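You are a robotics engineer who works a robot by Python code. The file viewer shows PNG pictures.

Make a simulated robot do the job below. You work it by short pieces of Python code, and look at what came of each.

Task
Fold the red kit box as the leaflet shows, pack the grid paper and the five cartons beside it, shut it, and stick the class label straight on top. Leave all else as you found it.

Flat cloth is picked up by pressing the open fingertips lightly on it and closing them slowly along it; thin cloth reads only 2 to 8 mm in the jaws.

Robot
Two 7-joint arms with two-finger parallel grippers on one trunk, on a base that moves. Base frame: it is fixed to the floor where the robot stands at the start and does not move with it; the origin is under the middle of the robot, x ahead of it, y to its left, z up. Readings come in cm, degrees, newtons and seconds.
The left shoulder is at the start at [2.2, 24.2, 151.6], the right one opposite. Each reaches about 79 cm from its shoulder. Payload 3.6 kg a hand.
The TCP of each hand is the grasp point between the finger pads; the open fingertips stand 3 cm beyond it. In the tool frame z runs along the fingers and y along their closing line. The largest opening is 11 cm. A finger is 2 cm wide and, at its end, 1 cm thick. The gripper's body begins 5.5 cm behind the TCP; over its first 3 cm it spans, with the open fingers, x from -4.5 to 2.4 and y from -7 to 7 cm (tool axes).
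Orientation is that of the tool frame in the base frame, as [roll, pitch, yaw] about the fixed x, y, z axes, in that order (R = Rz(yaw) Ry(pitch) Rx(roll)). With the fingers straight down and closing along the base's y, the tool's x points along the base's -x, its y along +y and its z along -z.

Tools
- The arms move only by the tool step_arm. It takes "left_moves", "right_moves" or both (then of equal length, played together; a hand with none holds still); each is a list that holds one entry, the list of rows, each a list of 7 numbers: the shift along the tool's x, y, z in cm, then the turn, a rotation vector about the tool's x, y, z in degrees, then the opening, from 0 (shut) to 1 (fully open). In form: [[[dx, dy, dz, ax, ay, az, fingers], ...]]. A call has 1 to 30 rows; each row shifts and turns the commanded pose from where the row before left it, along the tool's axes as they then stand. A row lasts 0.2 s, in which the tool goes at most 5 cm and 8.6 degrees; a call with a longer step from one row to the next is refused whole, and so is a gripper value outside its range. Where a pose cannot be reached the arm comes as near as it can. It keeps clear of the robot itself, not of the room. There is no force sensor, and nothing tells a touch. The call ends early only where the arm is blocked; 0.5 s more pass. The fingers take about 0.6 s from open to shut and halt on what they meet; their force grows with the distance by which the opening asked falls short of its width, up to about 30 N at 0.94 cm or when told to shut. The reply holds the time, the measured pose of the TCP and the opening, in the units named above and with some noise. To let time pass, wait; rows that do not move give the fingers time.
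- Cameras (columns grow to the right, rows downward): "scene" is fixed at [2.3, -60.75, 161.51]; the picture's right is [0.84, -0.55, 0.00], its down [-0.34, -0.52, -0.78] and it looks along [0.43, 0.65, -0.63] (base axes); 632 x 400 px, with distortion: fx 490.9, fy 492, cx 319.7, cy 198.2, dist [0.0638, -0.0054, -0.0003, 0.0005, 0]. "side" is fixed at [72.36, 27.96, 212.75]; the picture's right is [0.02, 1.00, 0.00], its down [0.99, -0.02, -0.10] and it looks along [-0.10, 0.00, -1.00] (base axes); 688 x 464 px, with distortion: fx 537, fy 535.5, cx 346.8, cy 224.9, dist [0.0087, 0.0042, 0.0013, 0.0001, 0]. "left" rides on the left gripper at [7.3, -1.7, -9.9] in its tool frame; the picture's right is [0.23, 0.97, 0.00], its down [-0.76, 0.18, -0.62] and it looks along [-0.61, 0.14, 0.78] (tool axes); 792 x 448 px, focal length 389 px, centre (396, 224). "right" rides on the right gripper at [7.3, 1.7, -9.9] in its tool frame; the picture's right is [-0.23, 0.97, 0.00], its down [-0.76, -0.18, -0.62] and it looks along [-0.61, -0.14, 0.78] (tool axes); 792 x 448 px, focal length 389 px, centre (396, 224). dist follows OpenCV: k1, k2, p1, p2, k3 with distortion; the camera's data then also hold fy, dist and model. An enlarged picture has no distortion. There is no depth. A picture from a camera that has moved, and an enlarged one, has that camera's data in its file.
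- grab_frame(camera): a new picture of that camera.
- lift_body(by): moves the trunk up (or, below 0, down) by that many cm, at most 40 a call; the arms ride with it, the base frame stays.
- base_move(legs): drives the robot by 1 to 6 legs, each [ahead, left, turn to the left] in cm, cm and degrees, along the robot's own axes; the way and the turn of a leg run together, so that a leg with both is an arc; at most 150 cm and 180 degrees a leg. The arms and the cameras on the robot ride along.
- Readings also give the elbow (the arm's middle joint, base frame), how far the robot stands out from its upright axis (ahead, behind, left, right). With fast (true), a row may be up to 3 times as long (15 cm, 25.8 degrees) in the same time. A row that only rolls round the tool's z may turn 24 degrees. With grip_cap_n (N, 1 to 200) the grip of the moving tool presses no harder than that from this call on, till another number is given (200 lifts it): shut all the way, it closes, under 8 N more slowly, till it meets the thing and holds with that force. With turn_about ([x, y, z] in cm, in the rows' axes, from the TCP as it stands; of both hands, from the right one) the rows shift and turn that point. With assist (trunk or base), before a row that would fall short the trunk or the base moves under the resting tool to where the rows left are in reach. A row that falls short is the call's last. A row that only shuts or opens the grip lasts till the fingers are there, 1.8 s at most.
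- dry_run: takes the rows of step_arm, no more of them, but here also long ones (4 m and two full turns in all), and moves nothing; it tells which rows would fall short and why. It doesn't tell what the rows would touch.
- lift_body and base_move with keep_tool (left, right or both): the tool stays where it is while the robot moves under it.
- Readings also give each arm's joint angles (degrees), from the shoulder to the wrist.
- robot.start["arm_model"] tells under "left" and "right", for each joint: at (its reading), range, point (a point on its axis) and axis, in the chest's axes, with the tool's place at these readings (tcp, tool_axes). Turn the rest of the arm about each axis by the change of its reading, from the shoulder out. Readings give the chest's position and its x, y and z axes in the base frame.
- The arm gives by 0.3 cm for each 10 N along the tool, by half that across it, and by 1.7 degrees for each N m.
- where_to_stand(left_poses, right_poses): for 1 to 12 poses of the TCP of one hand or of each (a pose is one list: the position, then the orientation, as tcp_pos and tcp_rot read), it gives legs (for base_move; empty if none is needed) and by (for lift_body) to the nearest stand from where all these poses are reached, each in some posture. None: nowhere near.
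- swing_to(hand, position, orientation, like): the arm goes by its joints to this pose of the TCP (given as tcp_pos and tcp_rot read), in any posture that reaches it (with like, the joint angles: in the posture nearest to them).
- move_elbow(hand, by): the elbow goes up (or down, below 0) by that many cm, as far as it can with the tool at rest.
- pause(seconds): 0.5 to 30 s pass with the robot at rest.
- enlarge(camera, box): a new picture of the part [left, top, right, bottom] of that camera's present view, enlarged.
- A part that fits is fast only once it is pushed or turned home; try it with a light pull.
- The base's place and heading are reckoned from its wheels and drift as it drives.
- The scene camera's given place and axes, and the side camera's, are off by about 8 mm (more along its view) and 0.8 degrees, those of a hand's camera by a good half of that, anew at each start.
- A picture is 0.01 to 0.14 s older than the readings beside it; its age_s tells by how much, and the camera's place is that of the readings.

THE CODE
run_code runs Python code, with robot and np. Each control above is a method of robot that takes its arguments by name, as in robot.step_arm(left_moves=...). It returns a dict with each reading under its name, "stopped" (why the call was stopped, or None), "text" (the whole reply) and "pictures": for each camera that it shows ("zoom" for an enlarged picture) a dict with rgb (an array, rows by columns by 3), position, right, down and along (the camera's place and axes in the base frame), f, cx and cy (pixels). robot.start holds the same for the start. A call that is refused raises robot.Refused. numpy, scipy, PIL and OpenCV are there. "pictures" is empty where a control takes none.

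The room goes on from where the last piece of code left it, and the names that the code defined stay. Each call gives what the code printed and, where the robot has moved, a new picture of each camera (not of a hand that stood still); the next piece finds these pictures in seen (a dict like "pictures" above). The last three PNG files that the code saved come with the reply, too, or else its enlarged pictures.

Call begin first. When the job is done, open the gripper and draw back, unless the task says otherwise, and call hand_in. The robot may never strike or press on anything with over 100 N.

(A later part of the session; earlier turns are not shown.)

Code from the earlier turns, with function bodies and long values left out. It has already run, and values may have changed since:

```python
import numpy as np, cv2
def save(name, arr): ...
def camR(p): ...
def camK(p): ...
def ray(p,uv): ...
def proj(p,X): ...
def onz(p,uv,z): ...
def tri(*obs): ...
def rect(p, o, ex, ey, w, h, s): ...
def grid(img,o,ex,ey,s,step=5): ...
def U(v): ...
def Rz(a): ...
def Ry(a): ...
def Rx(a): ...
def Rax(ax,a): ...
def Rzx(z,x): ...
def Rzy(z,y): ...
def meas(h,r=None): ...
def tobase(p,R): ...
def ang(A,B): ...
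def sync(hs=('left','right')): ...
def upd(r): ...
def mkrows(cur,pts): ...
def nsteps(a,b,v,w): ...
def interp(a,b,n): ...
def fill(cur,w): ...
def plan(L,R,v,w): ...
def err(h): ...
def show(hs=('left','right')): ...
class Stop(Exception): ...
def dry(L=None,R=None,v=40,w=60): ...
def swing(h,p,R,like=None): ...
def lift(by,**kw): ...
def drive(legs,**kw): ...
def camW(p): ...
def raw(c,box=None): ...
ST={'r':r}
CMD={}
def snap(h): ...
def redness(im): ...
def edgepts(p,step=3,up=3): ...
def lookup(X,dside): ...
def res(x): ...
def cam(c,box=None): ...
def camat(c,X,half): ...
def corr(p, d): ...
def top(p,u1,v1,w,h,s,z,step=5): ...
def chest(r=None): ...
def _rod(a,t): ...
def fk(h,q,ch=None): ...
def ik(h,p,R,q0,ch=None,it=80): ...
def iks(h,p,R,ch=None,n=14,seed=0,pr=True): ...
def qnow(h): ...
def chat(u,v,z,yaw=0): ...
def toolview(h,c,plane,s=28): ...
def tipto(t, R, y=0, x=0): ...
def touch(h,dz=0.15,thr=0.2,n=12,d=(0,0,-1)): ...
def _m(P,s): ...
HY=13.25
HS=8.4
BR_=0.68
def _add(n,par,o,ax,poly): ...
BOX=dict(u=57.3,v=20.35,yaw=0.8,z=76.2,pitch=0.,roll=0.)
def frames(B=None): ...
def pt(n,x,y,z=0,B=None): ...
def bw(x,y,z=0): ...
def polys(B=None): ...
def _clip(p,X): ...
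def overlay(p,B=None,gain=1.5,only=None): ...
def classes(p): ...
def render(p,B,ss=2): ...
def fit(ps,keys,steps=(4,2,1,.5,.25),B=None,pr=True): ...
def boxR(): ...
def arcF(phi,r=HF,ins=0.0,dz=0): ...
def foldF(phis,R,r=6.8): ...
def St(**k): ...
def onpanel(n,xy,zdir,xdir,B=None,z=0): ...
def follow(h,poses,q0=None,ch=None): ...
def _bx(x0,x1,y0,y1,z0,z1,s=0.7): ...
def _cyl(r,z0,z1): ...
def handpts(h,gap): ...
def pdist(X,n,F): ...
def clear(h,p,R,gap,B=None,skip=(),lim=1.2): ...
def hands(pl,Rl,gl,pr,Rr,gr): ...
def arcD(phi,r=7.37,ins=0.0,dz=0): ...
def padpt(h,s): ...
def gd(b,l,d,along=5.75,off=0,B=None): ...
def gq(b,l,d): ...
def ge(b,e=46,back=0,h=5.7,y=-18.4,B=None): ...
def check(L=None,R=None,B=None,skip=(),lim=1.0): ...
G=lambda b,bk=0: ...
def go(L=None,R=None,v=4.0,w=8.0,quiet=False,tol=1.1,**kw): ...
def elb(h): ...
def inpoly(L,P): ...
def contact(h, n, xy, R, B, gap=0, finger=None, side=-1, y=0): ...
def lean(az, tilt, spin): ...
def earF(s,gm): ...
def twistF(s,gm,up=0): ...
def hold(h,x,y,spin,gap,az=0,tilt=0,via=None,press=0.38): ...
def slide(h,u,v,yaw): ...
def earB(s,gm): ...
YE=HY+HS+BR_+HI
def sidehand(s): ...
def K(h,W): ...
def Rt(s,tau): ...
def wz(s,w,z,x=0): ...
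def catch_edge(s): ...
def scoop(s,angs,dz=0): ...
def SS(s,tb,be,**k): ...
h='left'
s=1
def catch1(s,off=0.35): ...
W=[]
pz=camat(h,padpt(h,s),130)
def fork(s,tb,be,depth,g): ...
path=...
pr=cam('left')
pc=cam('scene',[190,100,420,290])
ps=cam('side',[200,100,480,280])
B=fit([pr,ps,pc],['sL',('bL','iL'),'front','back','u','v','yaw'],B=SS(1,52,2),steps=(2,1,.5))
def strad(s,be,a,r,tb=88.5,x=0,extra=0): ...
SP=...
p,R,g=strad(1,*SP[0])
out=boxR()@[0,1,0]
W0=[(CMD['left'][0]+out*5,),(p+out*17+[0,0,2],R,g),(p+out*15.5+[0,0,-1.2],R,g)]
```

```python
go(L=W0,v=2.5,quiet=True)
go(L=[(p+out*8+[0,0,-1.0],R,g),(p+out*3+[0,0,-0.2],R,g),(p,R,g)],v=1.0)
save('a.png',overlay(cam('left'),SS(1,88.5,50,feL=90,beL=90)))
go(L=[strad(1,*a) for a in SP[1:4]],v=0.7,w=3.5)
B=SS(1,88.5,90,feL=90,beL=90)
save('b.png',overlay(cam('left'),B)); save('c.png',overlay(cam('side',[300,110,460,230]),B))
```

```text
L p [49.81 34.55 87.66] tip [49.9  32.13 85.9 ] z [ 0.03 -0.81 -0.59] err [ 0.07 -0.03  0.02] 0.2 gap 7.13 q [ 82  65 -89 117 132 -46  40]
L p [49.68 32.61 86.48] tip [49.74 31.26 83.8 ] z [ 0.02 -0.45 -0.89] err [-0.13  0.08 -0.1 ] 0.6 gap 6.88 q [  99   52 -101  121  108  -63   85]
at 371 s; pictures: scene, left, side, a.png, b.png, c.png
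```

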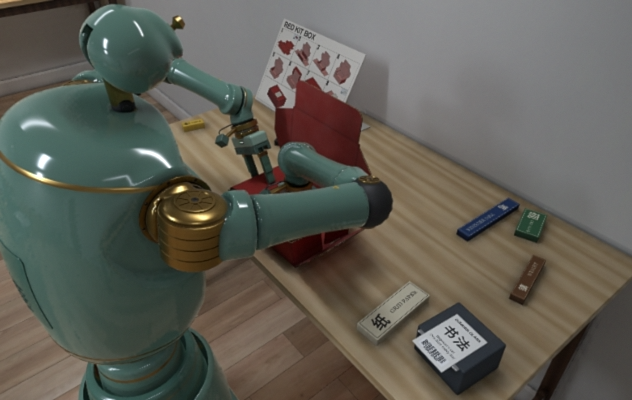

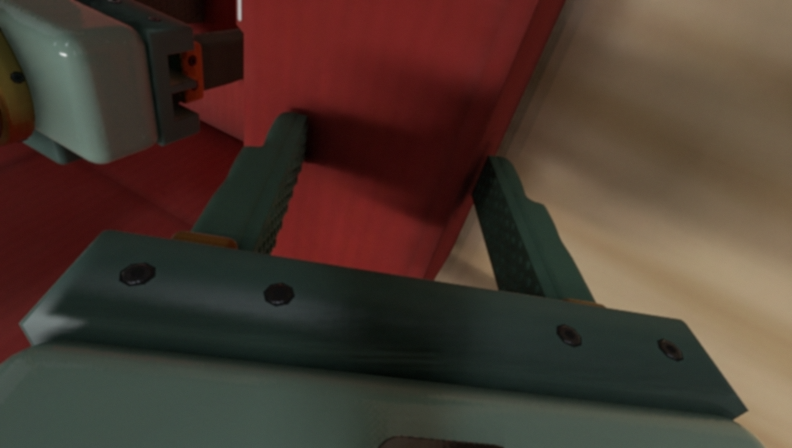

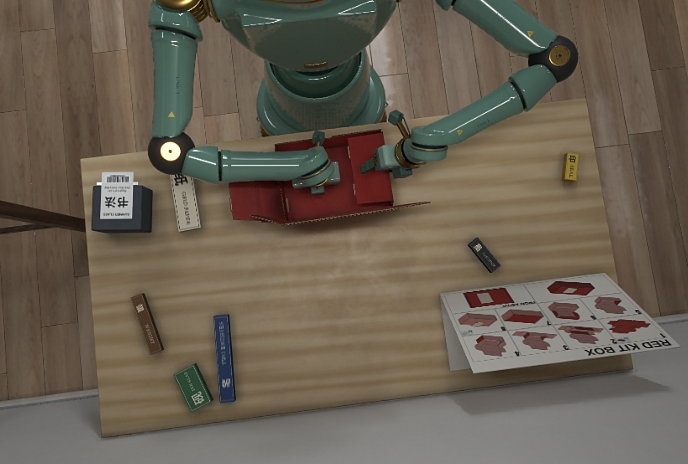

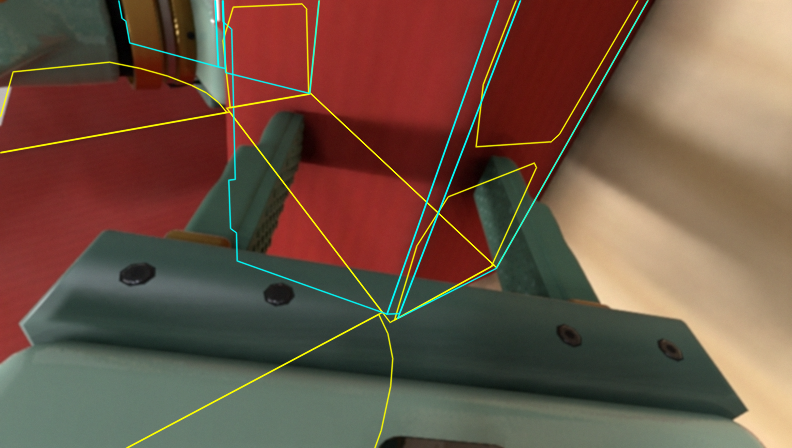

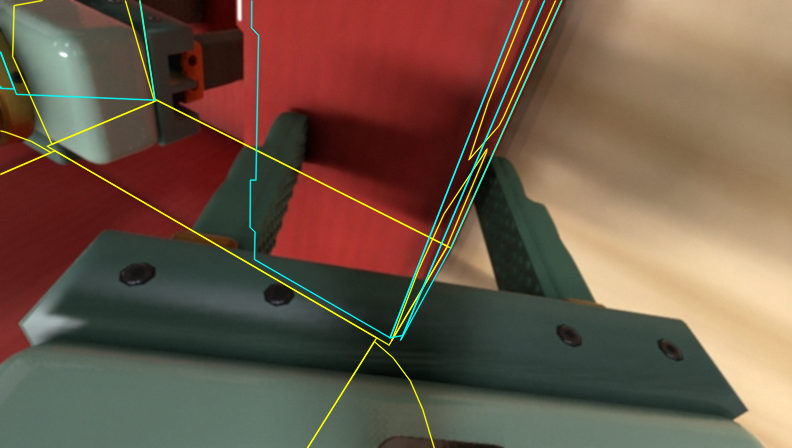

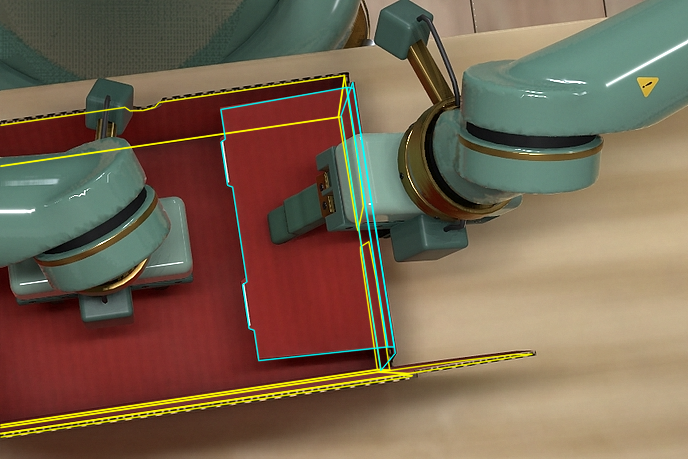

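```python
BOX.update(feL=90,beL=90)
go(L=[strad(1,*a) for a in SP[4:7]],v=0.6,w=3.5)
save('a.png',overlay(cam('left'),SS(1,88.5,135)))
go(L=[strad(1,*a) for a in SP[7:9]],v=0.5,w=3.5)
B=SS(1,88.5,158)
save('b.png',overlay(cam('left'),B)); save('c.png',overlay(cam('side',[300,110,460,230]),B))
```

```text
L p [49.81 32.03 83.85] tip [49.81 31.82 80.86] z [ 0.   -0.07 -1.  ] err [-0.03  0.1   0.07] 0.4 gap 5.03 q [ 106   36 -111  116  108  -81  105]
L p [49.81 32.74 82.12] tip [49.82 32.48 79.13] z [ 0.   -0.09 -1.  ] err [ 0.01 -0.08 -0.01] 0.5 gap 3.25 q [ 104   38 -111  116  105  -79  103]
at 374 s; pictures: scene, left, side, a.png, b.png, c.png
```

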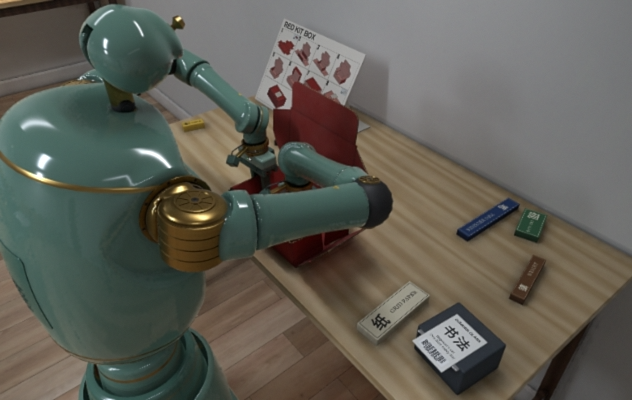

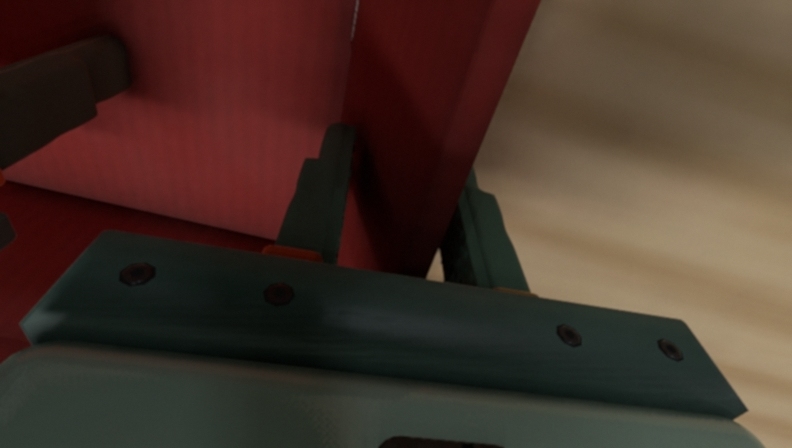

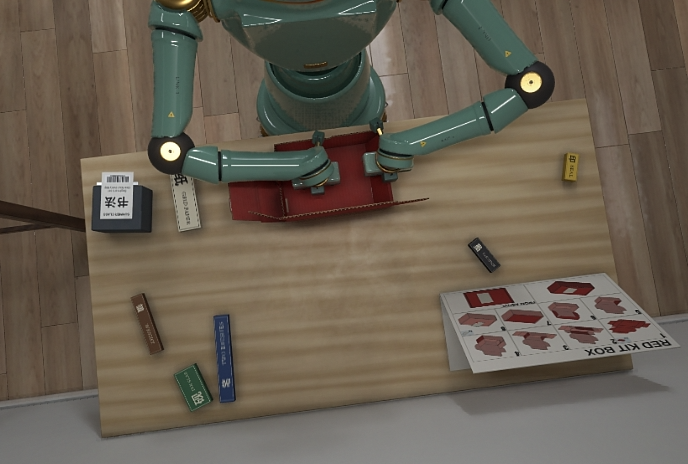

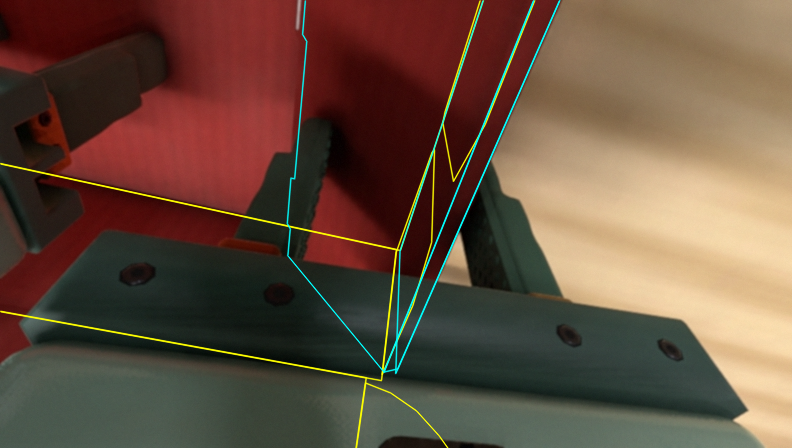

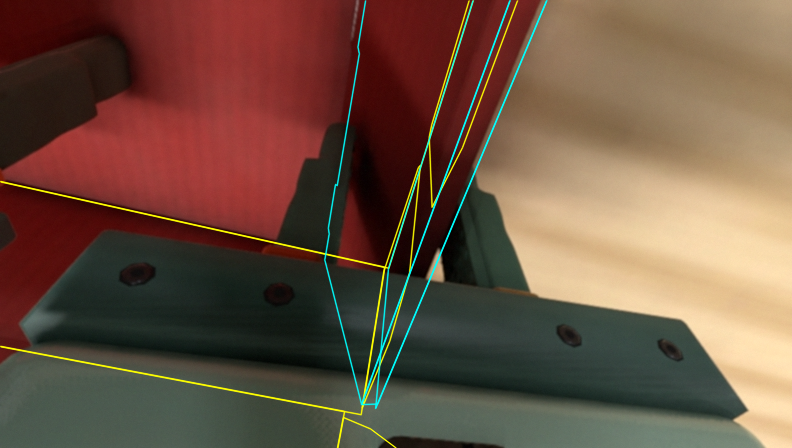

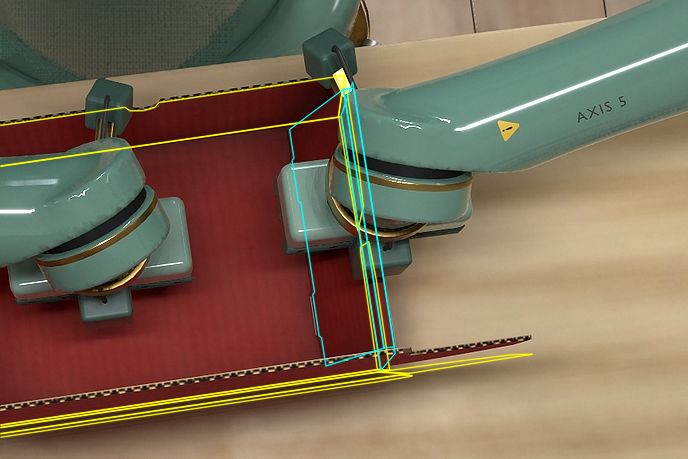

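```python
go(L=[strad(1,*a) for a in SP[9:11]],v=0.3,w=3,grip_cap_n=15)
a=cam('left')
Rv=Rt(1,0); pf=tipto(wz(1,-0.25,2.2),Rv)
go(L=[(pf,Rv,0.9/11),(None,None,0.3/11),None],v=0.3,w=3,grip_cap_n=15)
b=cam('left')
save('a.png',np.clip(np.vstack([a['rgb'],b['rgb']])*2.2,0,255)); save('c.png',np.clip(cam('side',[330,130,430,220])['rgb']*2.2,0,255))
```

```text
L p [49.68 33.29 81.85] tip [49.68 33.01 78.86] z [ 0.   -0.09 -1.  ] err [-0.1  -0.25  0.19] 0.4 gap 2.14 q [ 103   39 -111  116  104  -78  102]
L p [49.7  33.15 81.9 ] tip [49.71 33.08 78.9 ] z [ 0.   -0.02 -1.  ] err [-0.07 -0.52  0.5 ] 1.3 gap 2.16 q [ 106   35 -114  115  106  -80  105]
at 376 s; pictures: scene, left, side, a.png, c.png
```

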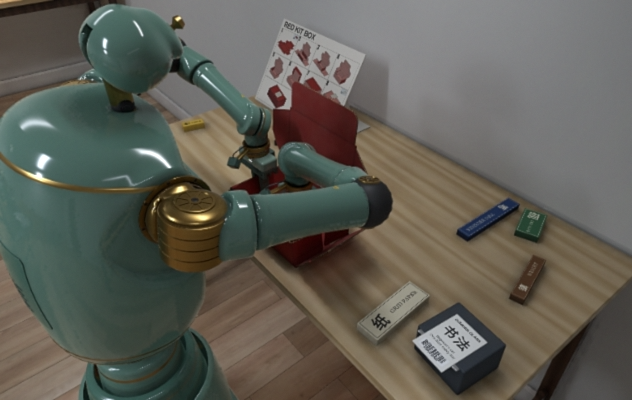

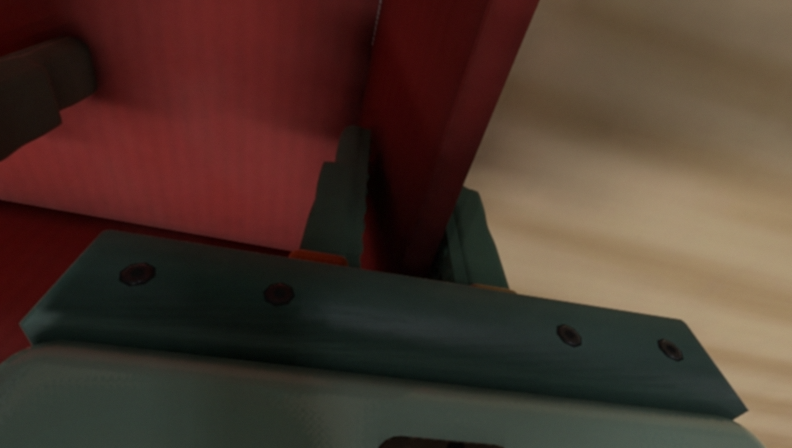

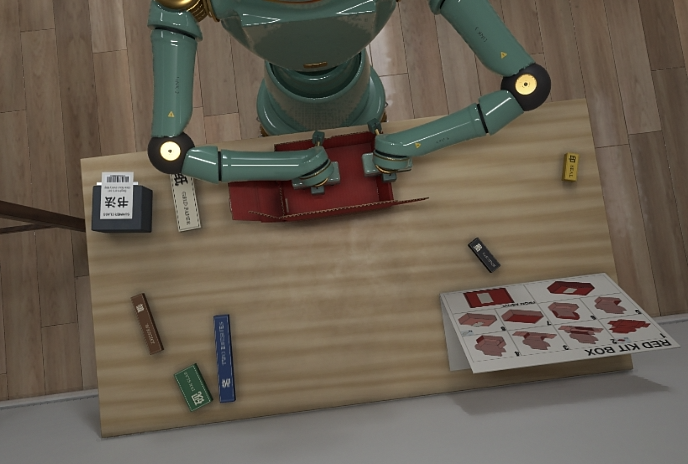

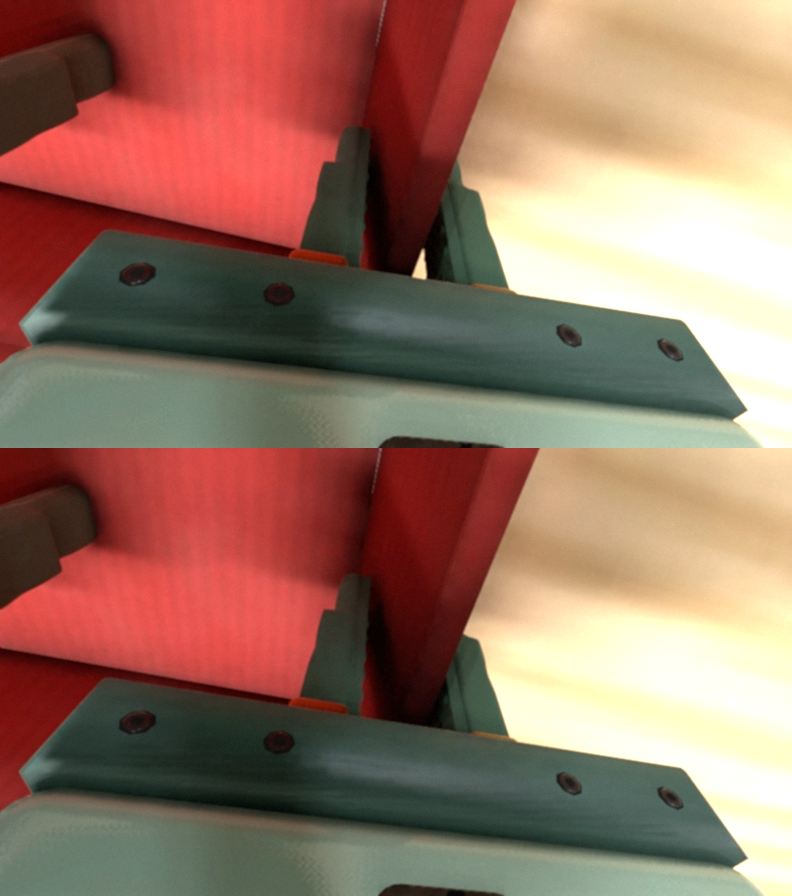

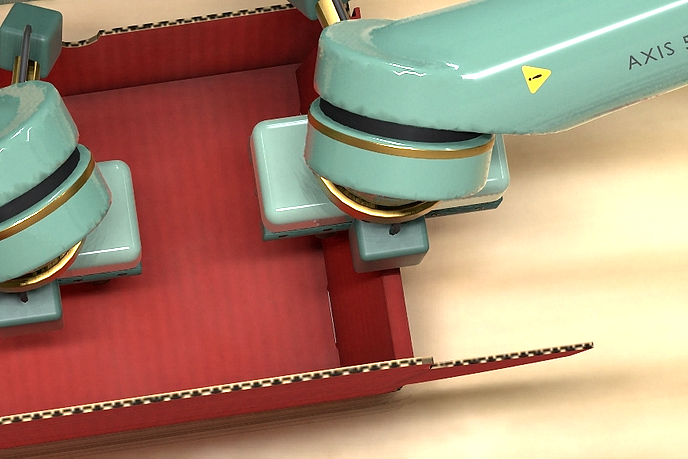

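```python
pm=meas('left')[0]
go(L=[(pm+[0,0,0.1],Rt(1,3),3.2/11)],v=0.4,grip_cap_n=200)
ps=cam('side',[200,100,480,280])
B=fit([ps],['u','v','yaw','back','front'],B=SS(1,89,160),steps=(2,1,.5)); BOX.update({k:B[k] for k in ('u','v','yaw','back','front')})
p1=tipto(wz(1,-1.25,1.6),Rv)
go(L=[(p1,Rv,3.2/11)],v=0.4)
a=cam('left')
save('a.png',overlay(a,SS(1,89,162),gain=2.2))
```

```text
L p [49.68 33.07 81.88] tip [49.67 32.92 78.88] z [-0.   -0.05 -1.  ] err [-0.02 -0.08 -0.12] 0.3 gap 3.27 q [ 105   36 -113  116  105  -79  104]
fit 22.2 {'u': 50.35, 'v': 20.62, 'yaw': 2.12, 'z': 76.2, 'front': 85.5, 'back': 85.5, 'feL': 90.0, 'beL': 90.0, 'sL': 89.0, 'bL': 80.0, 'iL': 80.0, 'feR': 85.0, 'beR': 90.0, 'sR': 51.0, 'bR': 1.0, 'iR': 1.0, 'dR': 21.0}
L p [49.88 32.69 80.73] tip [49.88 32.69 77.73] z [-0.  0. -1.] err [-0.02  0.07 -0.07] 0.0 gap 3.24 q [ 104   33 -114  114  105  -80  106]
at 379 s; pictures: scene, left, side, a.png
```

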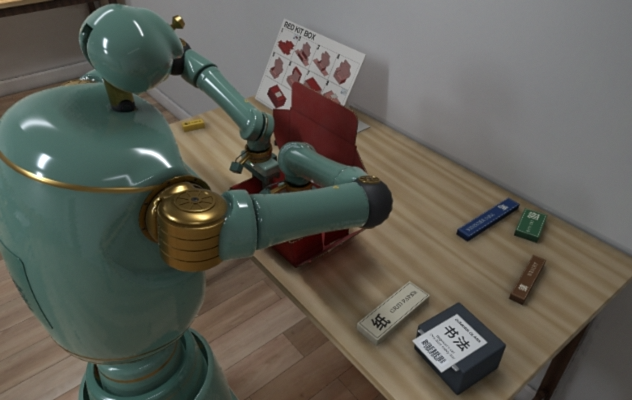

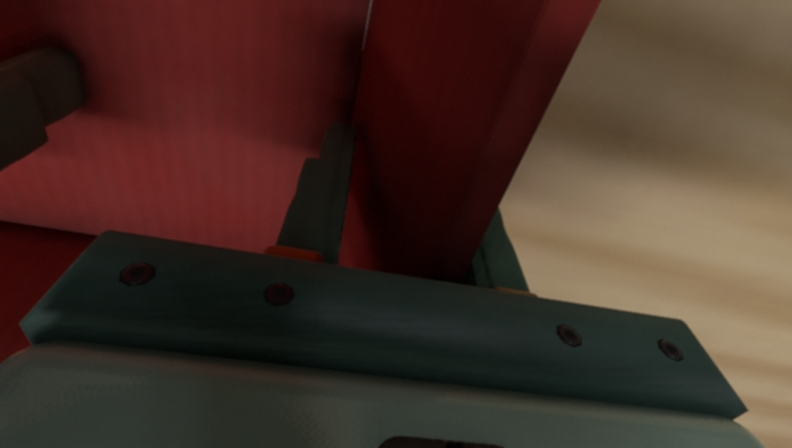

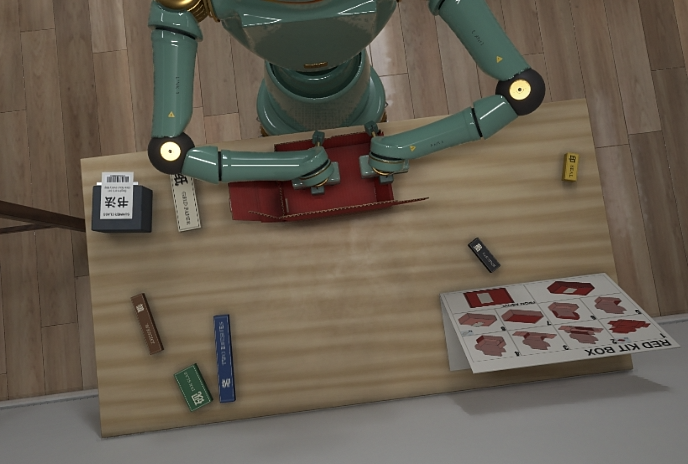

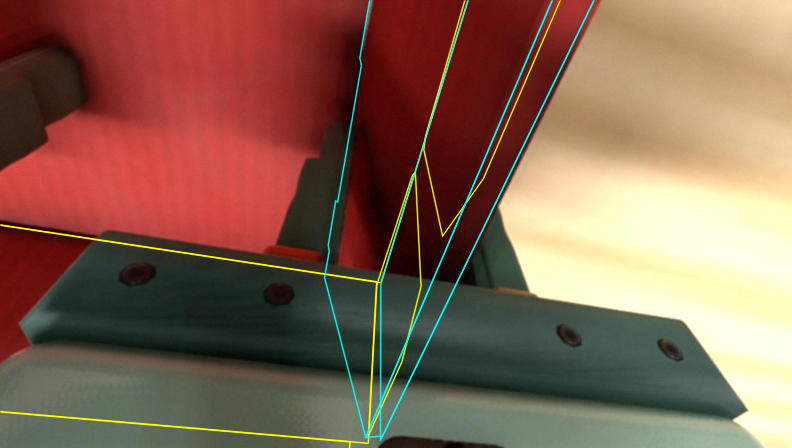

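```python
def sq(s,c,z,g): return (tipto(wz(s,c,z),Rt(s,0)),Rt(s,0),g/11)
go(L=[sq(1,-1.1,1.65,2.4),sq(1,-0.9,1.8,1.7),sq(1,-0.75,1.95,1.1),sq(1,-0.55,2.05,0.6),sq(1,-0.4,2.1,0.2),sq(1,-0.35,2.1,0.0)],v=0.15,grip_cap_n=25)
b=cam('left')
save('a.png',np.clip(b['rgb']*2.2,0,255)); save('c.png',np.clip(cam('side',[330,130,430,220])['rgb']*2.2,0,255))
```

```text
L p [49.82 33.7  81.03] tip [49.82 33.71 78.03] z [-0.    0.01 -1.  ] err [-0.05  0.18 -0.27] 0.3 gap 0.9 q [ 105   35 -114  114  105  -81  106]
at 382 s; pictures: scene, left, side, a.png, c.png
```

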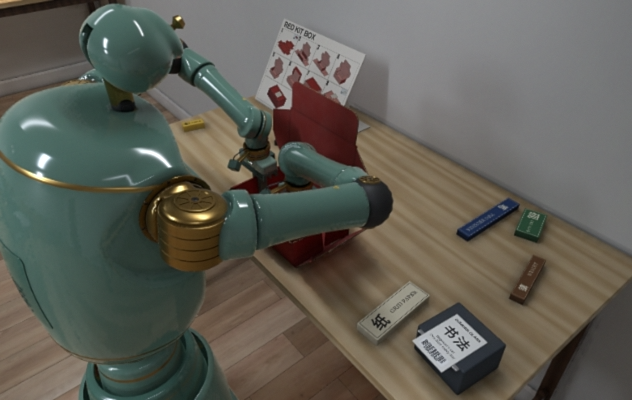

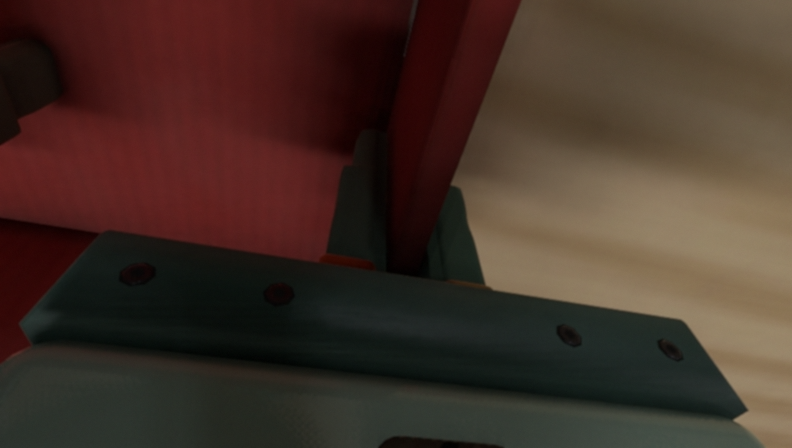

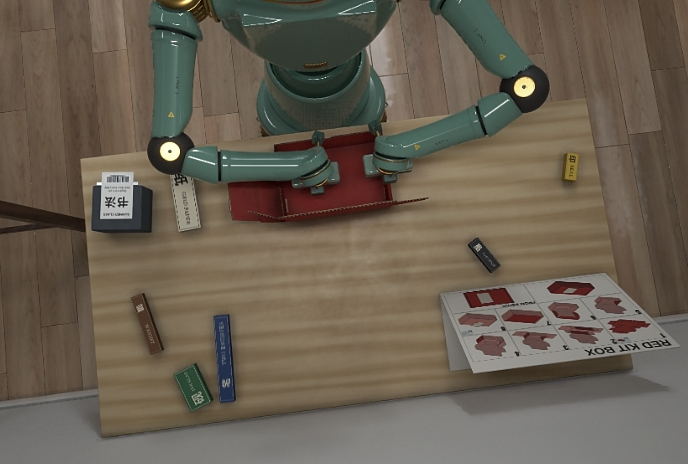

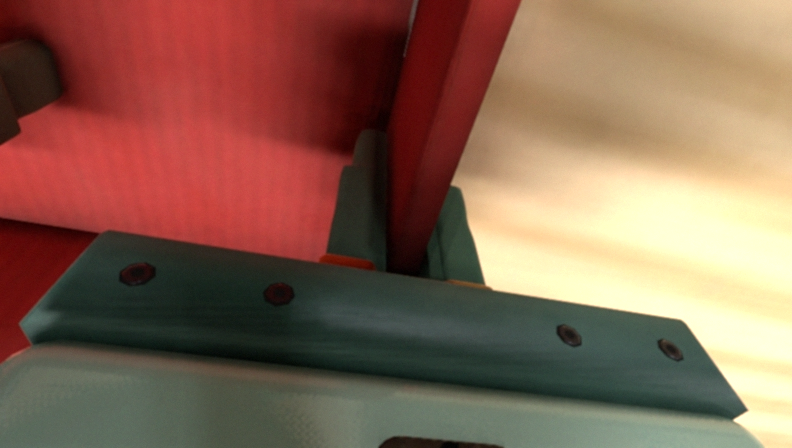

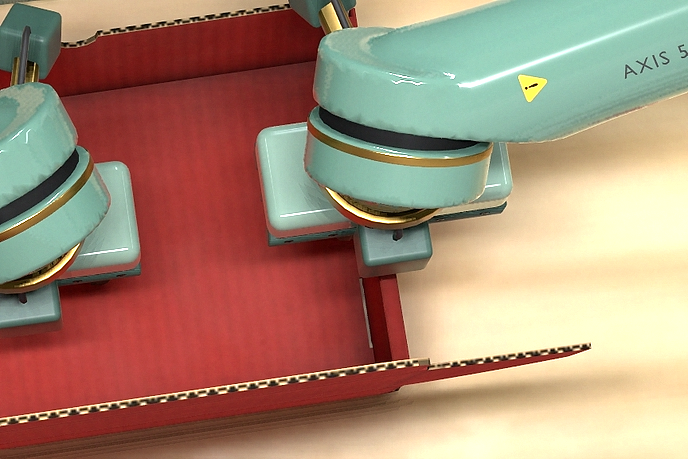

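```python
go(L=[sq(1,-0.3,1.35,0.0)],v=0.15)
go(L=[sq(1,-0.3,1.5,1.0),sq(1,-0.3,1.7,1.6),sq(1,-0.3,1.8,2.6)],v=0.05,grip_cap_n=200)
b=cam('left')
save('a.png',np.clip(b['rgb']*2.2,0,255)); save('c.png',np.clip(cam('side',[345,150,415,220])['rgb']*2.2,0,255))
```

```text
L p [49.77 33.53 80.95] tip [49.77 33.55 77.95] z [-0.    0.01 -1.  ] err [-0.1  -0.03  0.4 ] 0.3 gap 0.89 q [ 105   34 -114  114  105  -81  106]
L p [49.77 33.55 80.98] tip [49.76 33.56 77.98] z [-0.01  0.   -1.  ] err [-0.1  -0.01 -0.02] 0.3 gap 2.54 q [ 105   34 -114  114  105  -81  105]
at 386 s; pictures: scene, left, side, a.png, c.png
```

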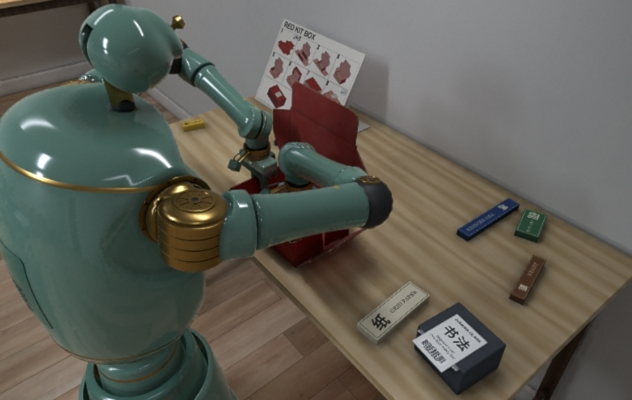

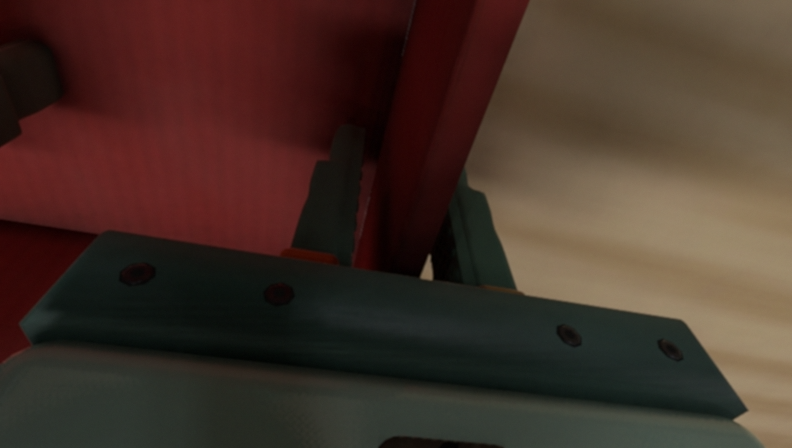

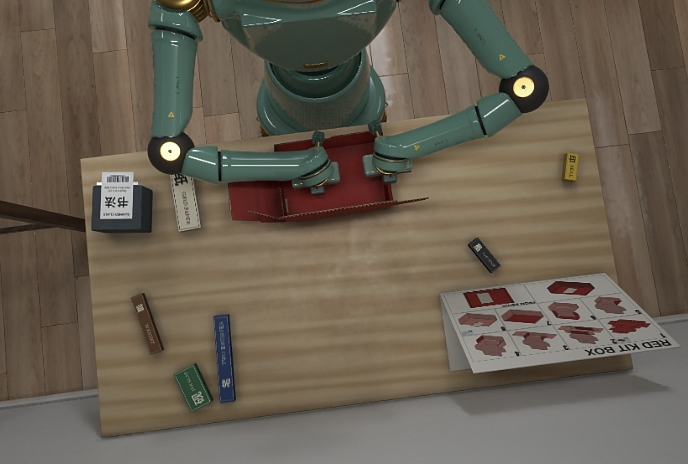

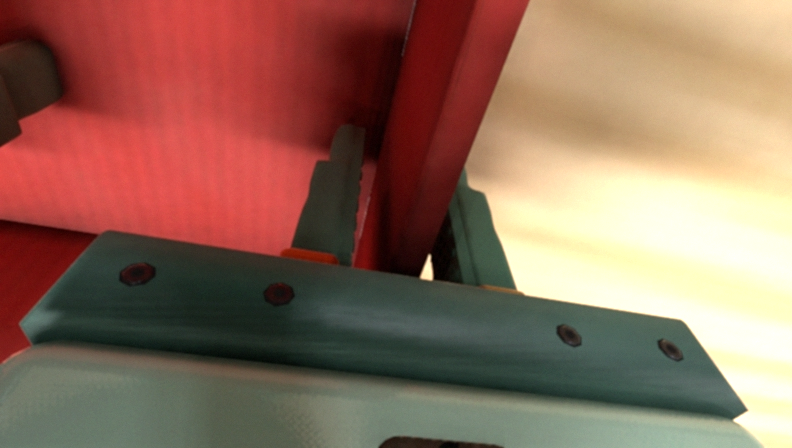

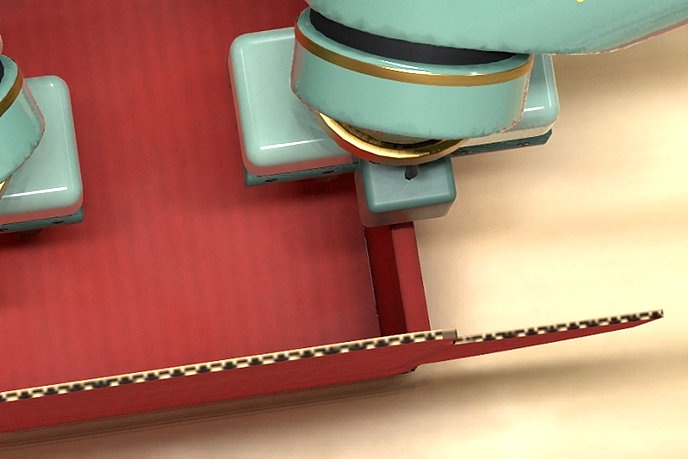

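```python
BOX.update(sL=89,bL=90,iL=90)
WL=[(CMD['left'][0]+[0,0,9],),([48,42,95],)]
WR=[(CMD['right'][0]+[0,0,10],),(tipto(bw(-1,-5,14),lean(-90,10,90)),lean(-90,10,90),1)]
check(WL,WR); go(L=WL,R=WR,v=3)
pr=cam('right'); save('a.png',overlay(pr,gain=2)); pz=camat('right',bw(0,12.5,1),190); save('b.png',np.clip(pz['rgb']*2.6,0,255))
save('c.png',np.clip(cam('side',[335,125,435,220])['rgb']*2.2,0,255))
```

```text
n 23 hands 5.5 {'l:f1-sL': (0.9, 0), 'l:f1-bL': (0.9, 0), 'l:f0-iL': (1.0, 0), 'r:f1-base': (0.9, 0), 'r:f0-base': (0.9, 0)}
L p [47.96 41.91 94.99] tip [47.95 41.92 91.99] z [-0.01  0.   -1.  ] err [-0.04 -0.09 -0.01] 0.3 gap 2.54 q [ 126   54 -112  126  129  -96   99]
R p [49.91 15.17 93.17] tip [49.9  15.7  90.22] z [-0.01  0.18 -0.98] err [0.36 0.1  0.02] 0.3 gap 11.0 q [  94   27  -79  113  122 -109   28]
at 390 s; pictures: scene, right, left, side, a.png, b.png, c.png
```

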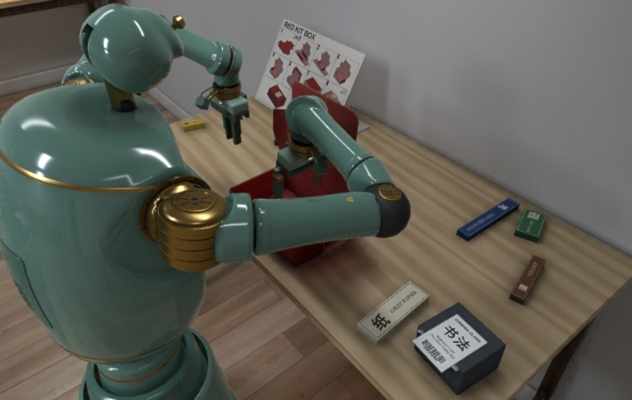

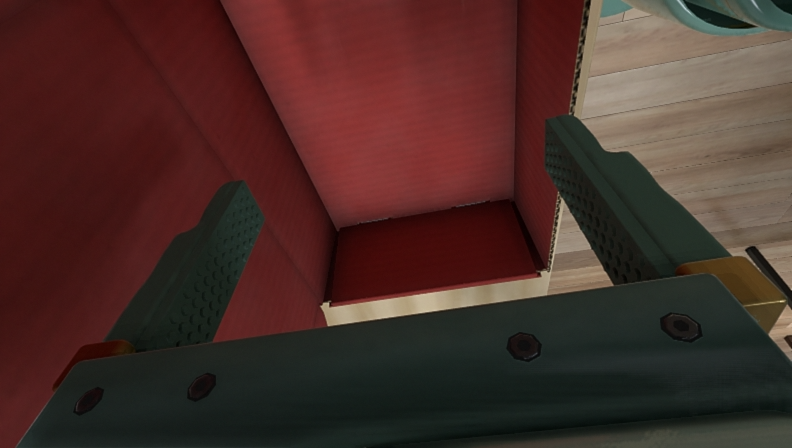

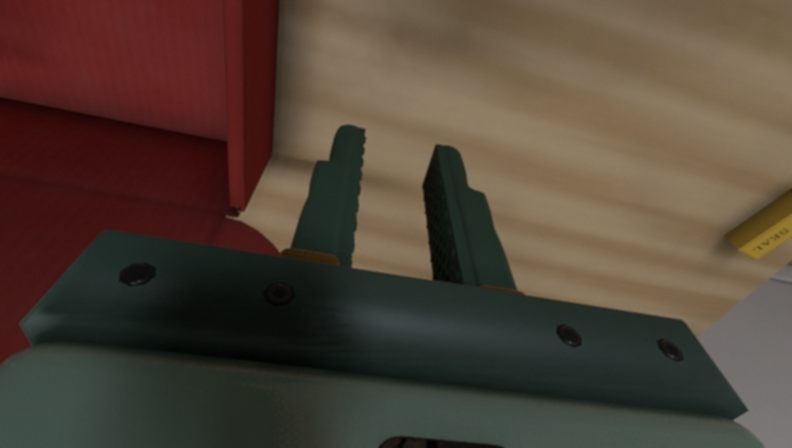

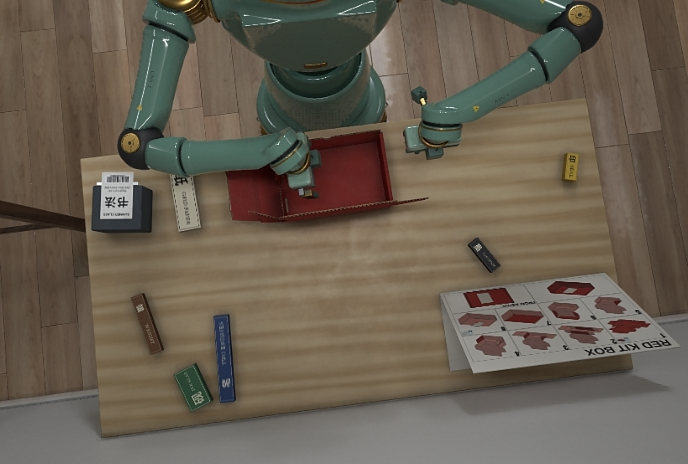

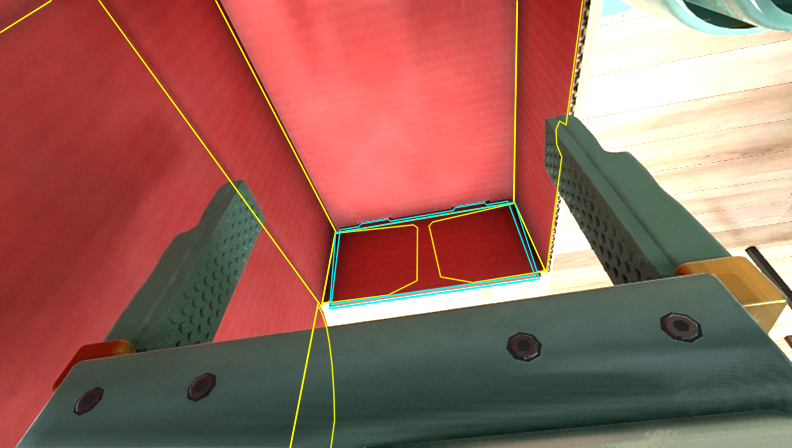

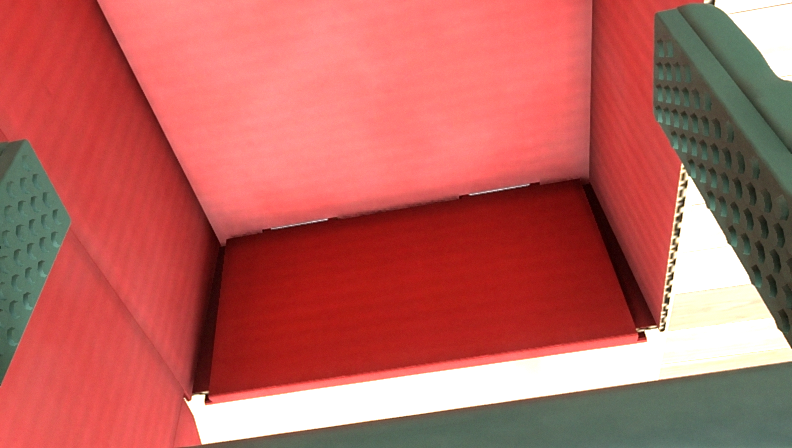

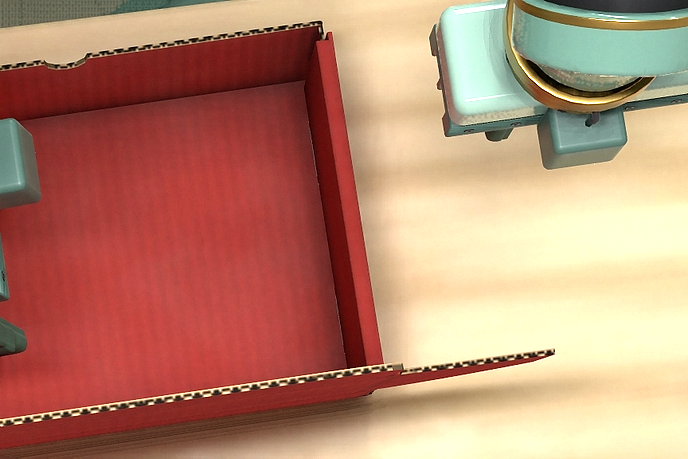

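```python
ps=cam('side',[200,100,480,280])
B=fit([ps,cam('right')],['u','v','yaw','back','front','sR'],steps=(2,1,.5)); BOX.update(B)
p,R,g=strad(-1,*SP[0]); out=boxR()@[0,-1,0]
W0=[(CMD['right'][0]+[0,-3,5],),([50,-8,98],Rt(-1,30),g),(p+out*17+[0,0,3],R,g),(p+out*16+[0,0,-1.5],R,g)]
o=check(R=W0)
assert not o
go(R=W0,v=3)
hold('left',0,4.7,0,6,press=0.4)
go(R=[(p+out*8+[0,0,-1.0],R,g),(p+out*3+[0,0,-0.2],R,g),(p,R,g)],v=1.0)
go(R=[strad(-1,*a) for a in SP[1:4]],v=0.7,w=3.5)
B=SS(-1,88.5,90,feR=90,beR=90)
save('b.png',overlay(cam('right'),B)); save('c.png',overlay(cam('side',[220,115,380,235]),B))
```

```text
fit 27.2 {'u': 50.35, 'v': 20.68, 'yaw': 1.88, 'z': 76.2, 'front': 85.5, 'back': 85.5, 'feL': 90.0, 'beL': 90.0, 'sL': 89.0, 'bL': 90.0, 'iL': 90.0, 'feR': 85.0, 'beR': 90.0, 'sR': 50.0, 'bR': 1.0, 'iR': 1.0, 'dR': 21.0}
n 30 hands 18.4 {}
R p [51.4  -9.18 86.03] tip [51.3  -6.74 84.28] z [-0.03  0.81 -0.58] err [ 0.07  0.04 -0.11] 0.4 gap 7.12 q [ 72  74 -79  99 157 -72  20]
n 19 hands 23.7 {'l:f1-table': (0.7, 18), 'l:f1-base': (0.6, 18), 'l:f0-table': (0.7, 18), 'l:f0-base': (0.6, 18)}
left touch at [50.13 25.6  79.34] e 0.40 k 1
R p [50.95  6.66 87.49] tip [50.87  9.1  85.75] z [-0.03  0.81 -0.58] err [ 0.15 -0.11 -0.15] 0.5 gap 6.99 q [ 79  60 -85 113 132 -50  43]
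NOTE ['stopped in row 9 (right hand): the arm was blocked; the commanded pose is now the measured one']
STOPPED stopped in row 9 (right hand): the arm was blocked; the commanded pose is now the measured one
R p [51.1   8.86 88.48] tip [51.04 10.39 85.9 ] z [-0.02  0.51 -0.86] err [0.36 0.04 1.9 ] 4.4 gap 6.7 q [ 98  49 -97 117 114 -64  78]
Traceback (most recent call last):
  File "code80", line 11, in <module>
    go(R=[strad(-1,*a) for a in SP[1:4]],v=0.7,w=3.5)
    ~~^^^^^^^^^^^^^^^^^^^^^^^^^^^^^^^^^^^^^^^^^^^^^^^
Stop: stopped in row 9 (right hand): the arm was blocked; the commanded pose is now the measured one
at 405 s; pictures: scene, right, left, side, 618_zoom.png
```

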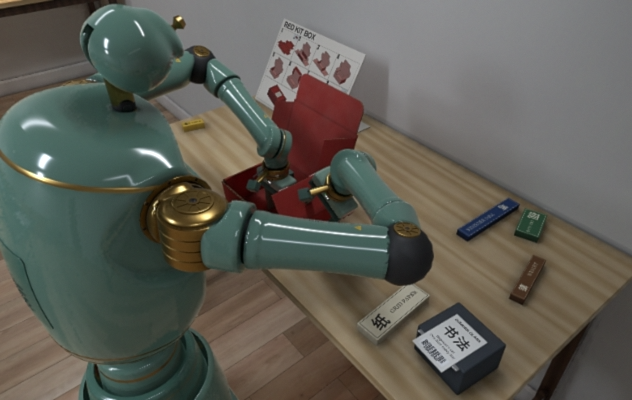

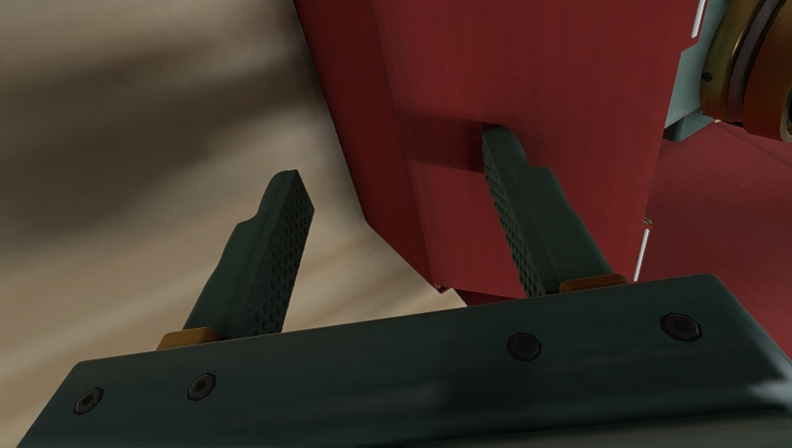

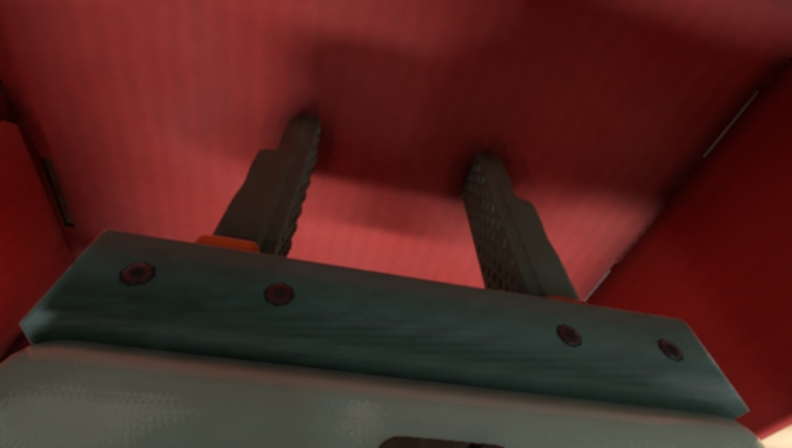

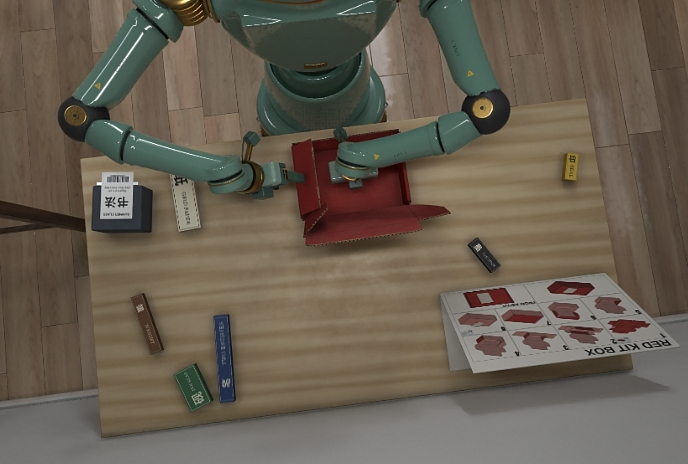

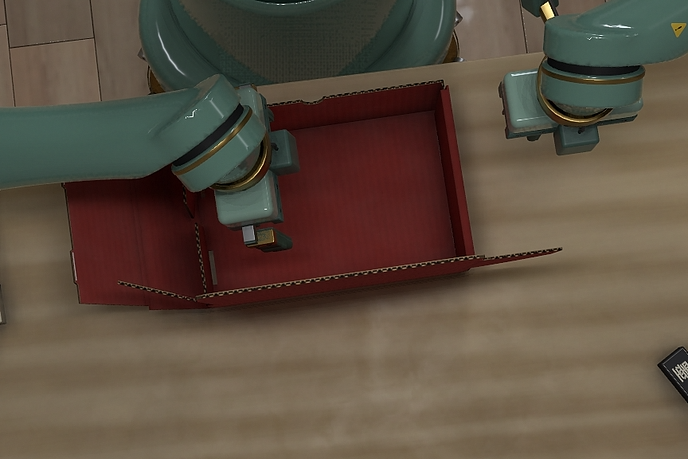

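```python
ps=cam('side',[260,115,470,260]); pc=cam('scene',[210,65,390,240])
save('a.png',cv2.resize(np.clip(ps['rgb']*1.9,0,255),None,fx=1.5,fy=1.5)); save('b.png',cv2.resize(np.clip(pc['rgb']*1.9,0,255),None,fx=1.5,fy=1.5))
save('c.png',np.clip(cam('side',[280,185,360,250])['rgb']*2.2,0,255))
show()
```

```text
L p [50.05 25.5  79.33] tip [50.05 25.5  76.33] z [-0.  0. -1.] err [-0.15  0.13  0.39] 0.3 gap 5.97 q [ 103   19 -115  105  106  -78  111]
R p [51.1   8.86 88.48] tip [51.04 10.39 85.9 ] z [-0.02  0.51 -0.86] err [0. 0. 0.] 0.0 gap 6.7 q [ 98  49 -97 117 114 -64  78]
at 405 s; pictures: a.png, b.png, c.png
```

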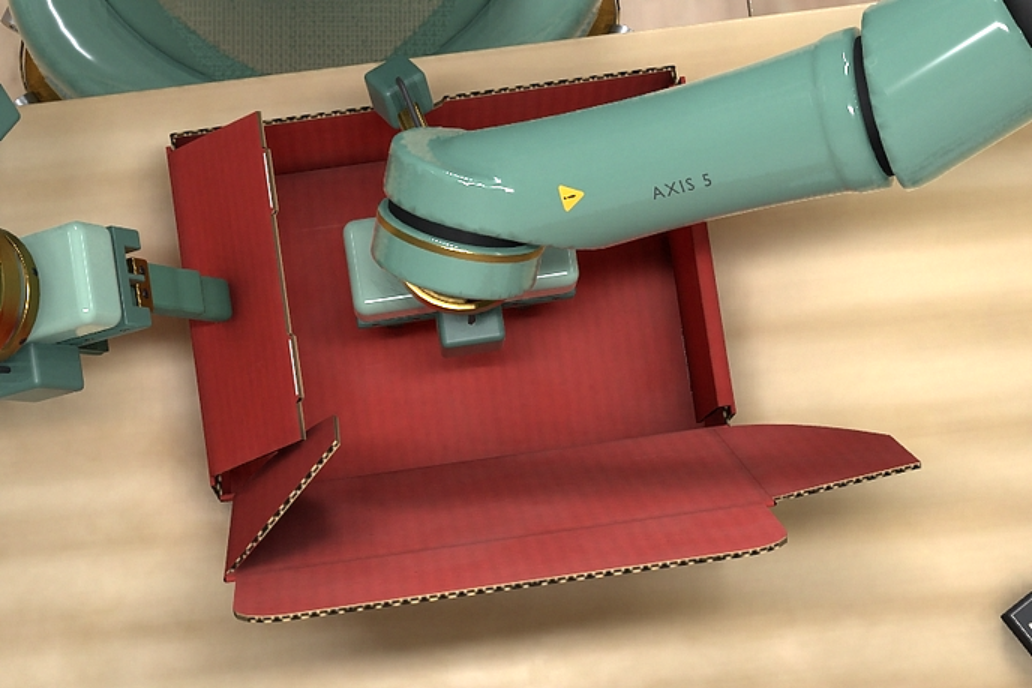

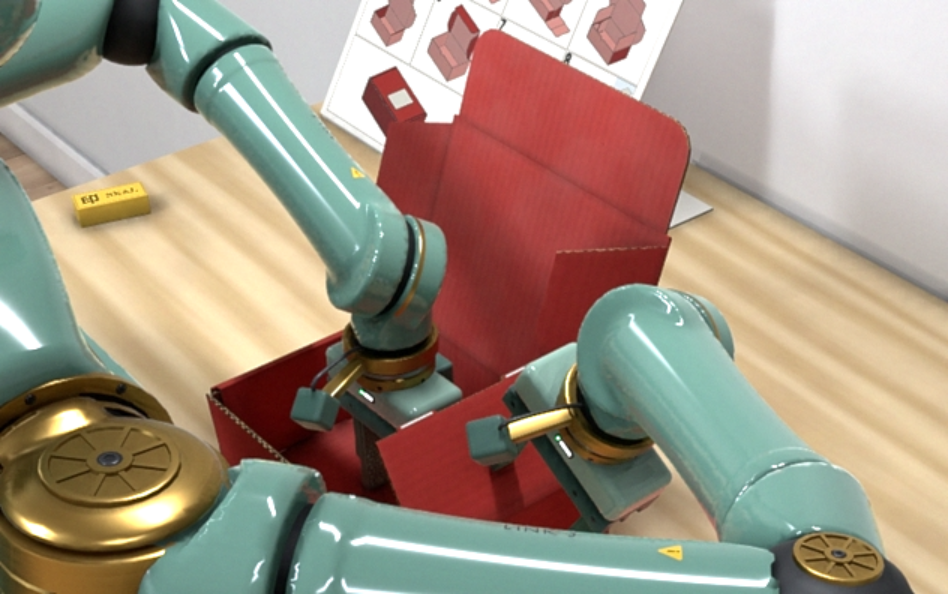

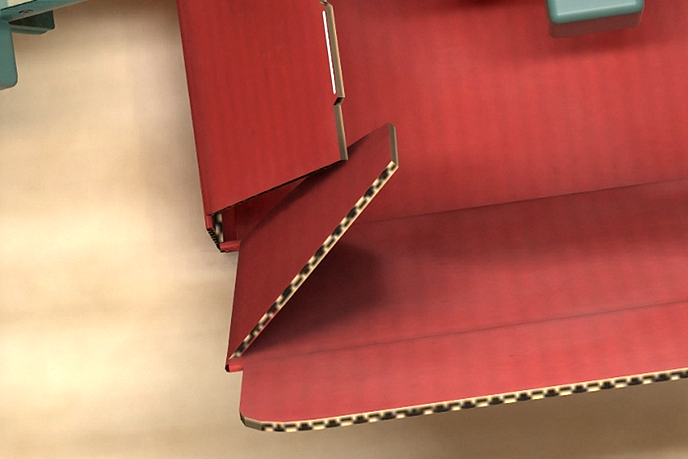

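```python
c=CMD['right'][0].copy()
go(R=[(c+out*2+[0,0,1.0],),(c+out*7+[0,0,2.5],),(c+out*14+[0,0,4],),(c+out*17+[0,0,8],)],v=1.0)
ps=cam('side',[240,110,470,265]); pc=cam('scene',[200,65,420,290]); pr=cam('right')
B=St(u=51,v=25,yaw=2,back=78,sR=58,bR=8,iR=8,dR=80,feR=88)
B=fit([ps,pc,pr],['u','v','yaw','back','lid','sR',('bR','iR'),'dR','front'],B=B,steps=(8,4,2,1,.5)); BOX.update(B)
save('a.png',cv2.resize(overlay(ps),None,fx=1.5,fy=1.5)); save('b.png',overlay(pc)); save('c.png',overlay(pr))
```

```text
R p [51.52 -8.2  96.41] tip [51.46 -6.71 93.8 ] z [-0.02  0.5  -0.87] err [-0.14 -0.07 -0.07] 0.9 gap 6.74 q [105  73 -90 113 142 -88  61]
fit 91.5 {'u': 49.8, 'v': 25.05, 'yaw': 2.38, 'z': 76.2, 'front': 91.0, 'back': 78.0, 'lid': 5.0, 'feL': 90.0, 'beL': 90.0, 'sL': 89.0, 'bL': 90.0, 'iL': 90.0, 'feR': 88.0, 'beR': 90.0, 'sR': 61.0, 'bR': 9.0, 'iR': 9.0, 'dR': 47.5}
at 410 s; pictures: scene, right, side, a.png, b.png, c.png
```

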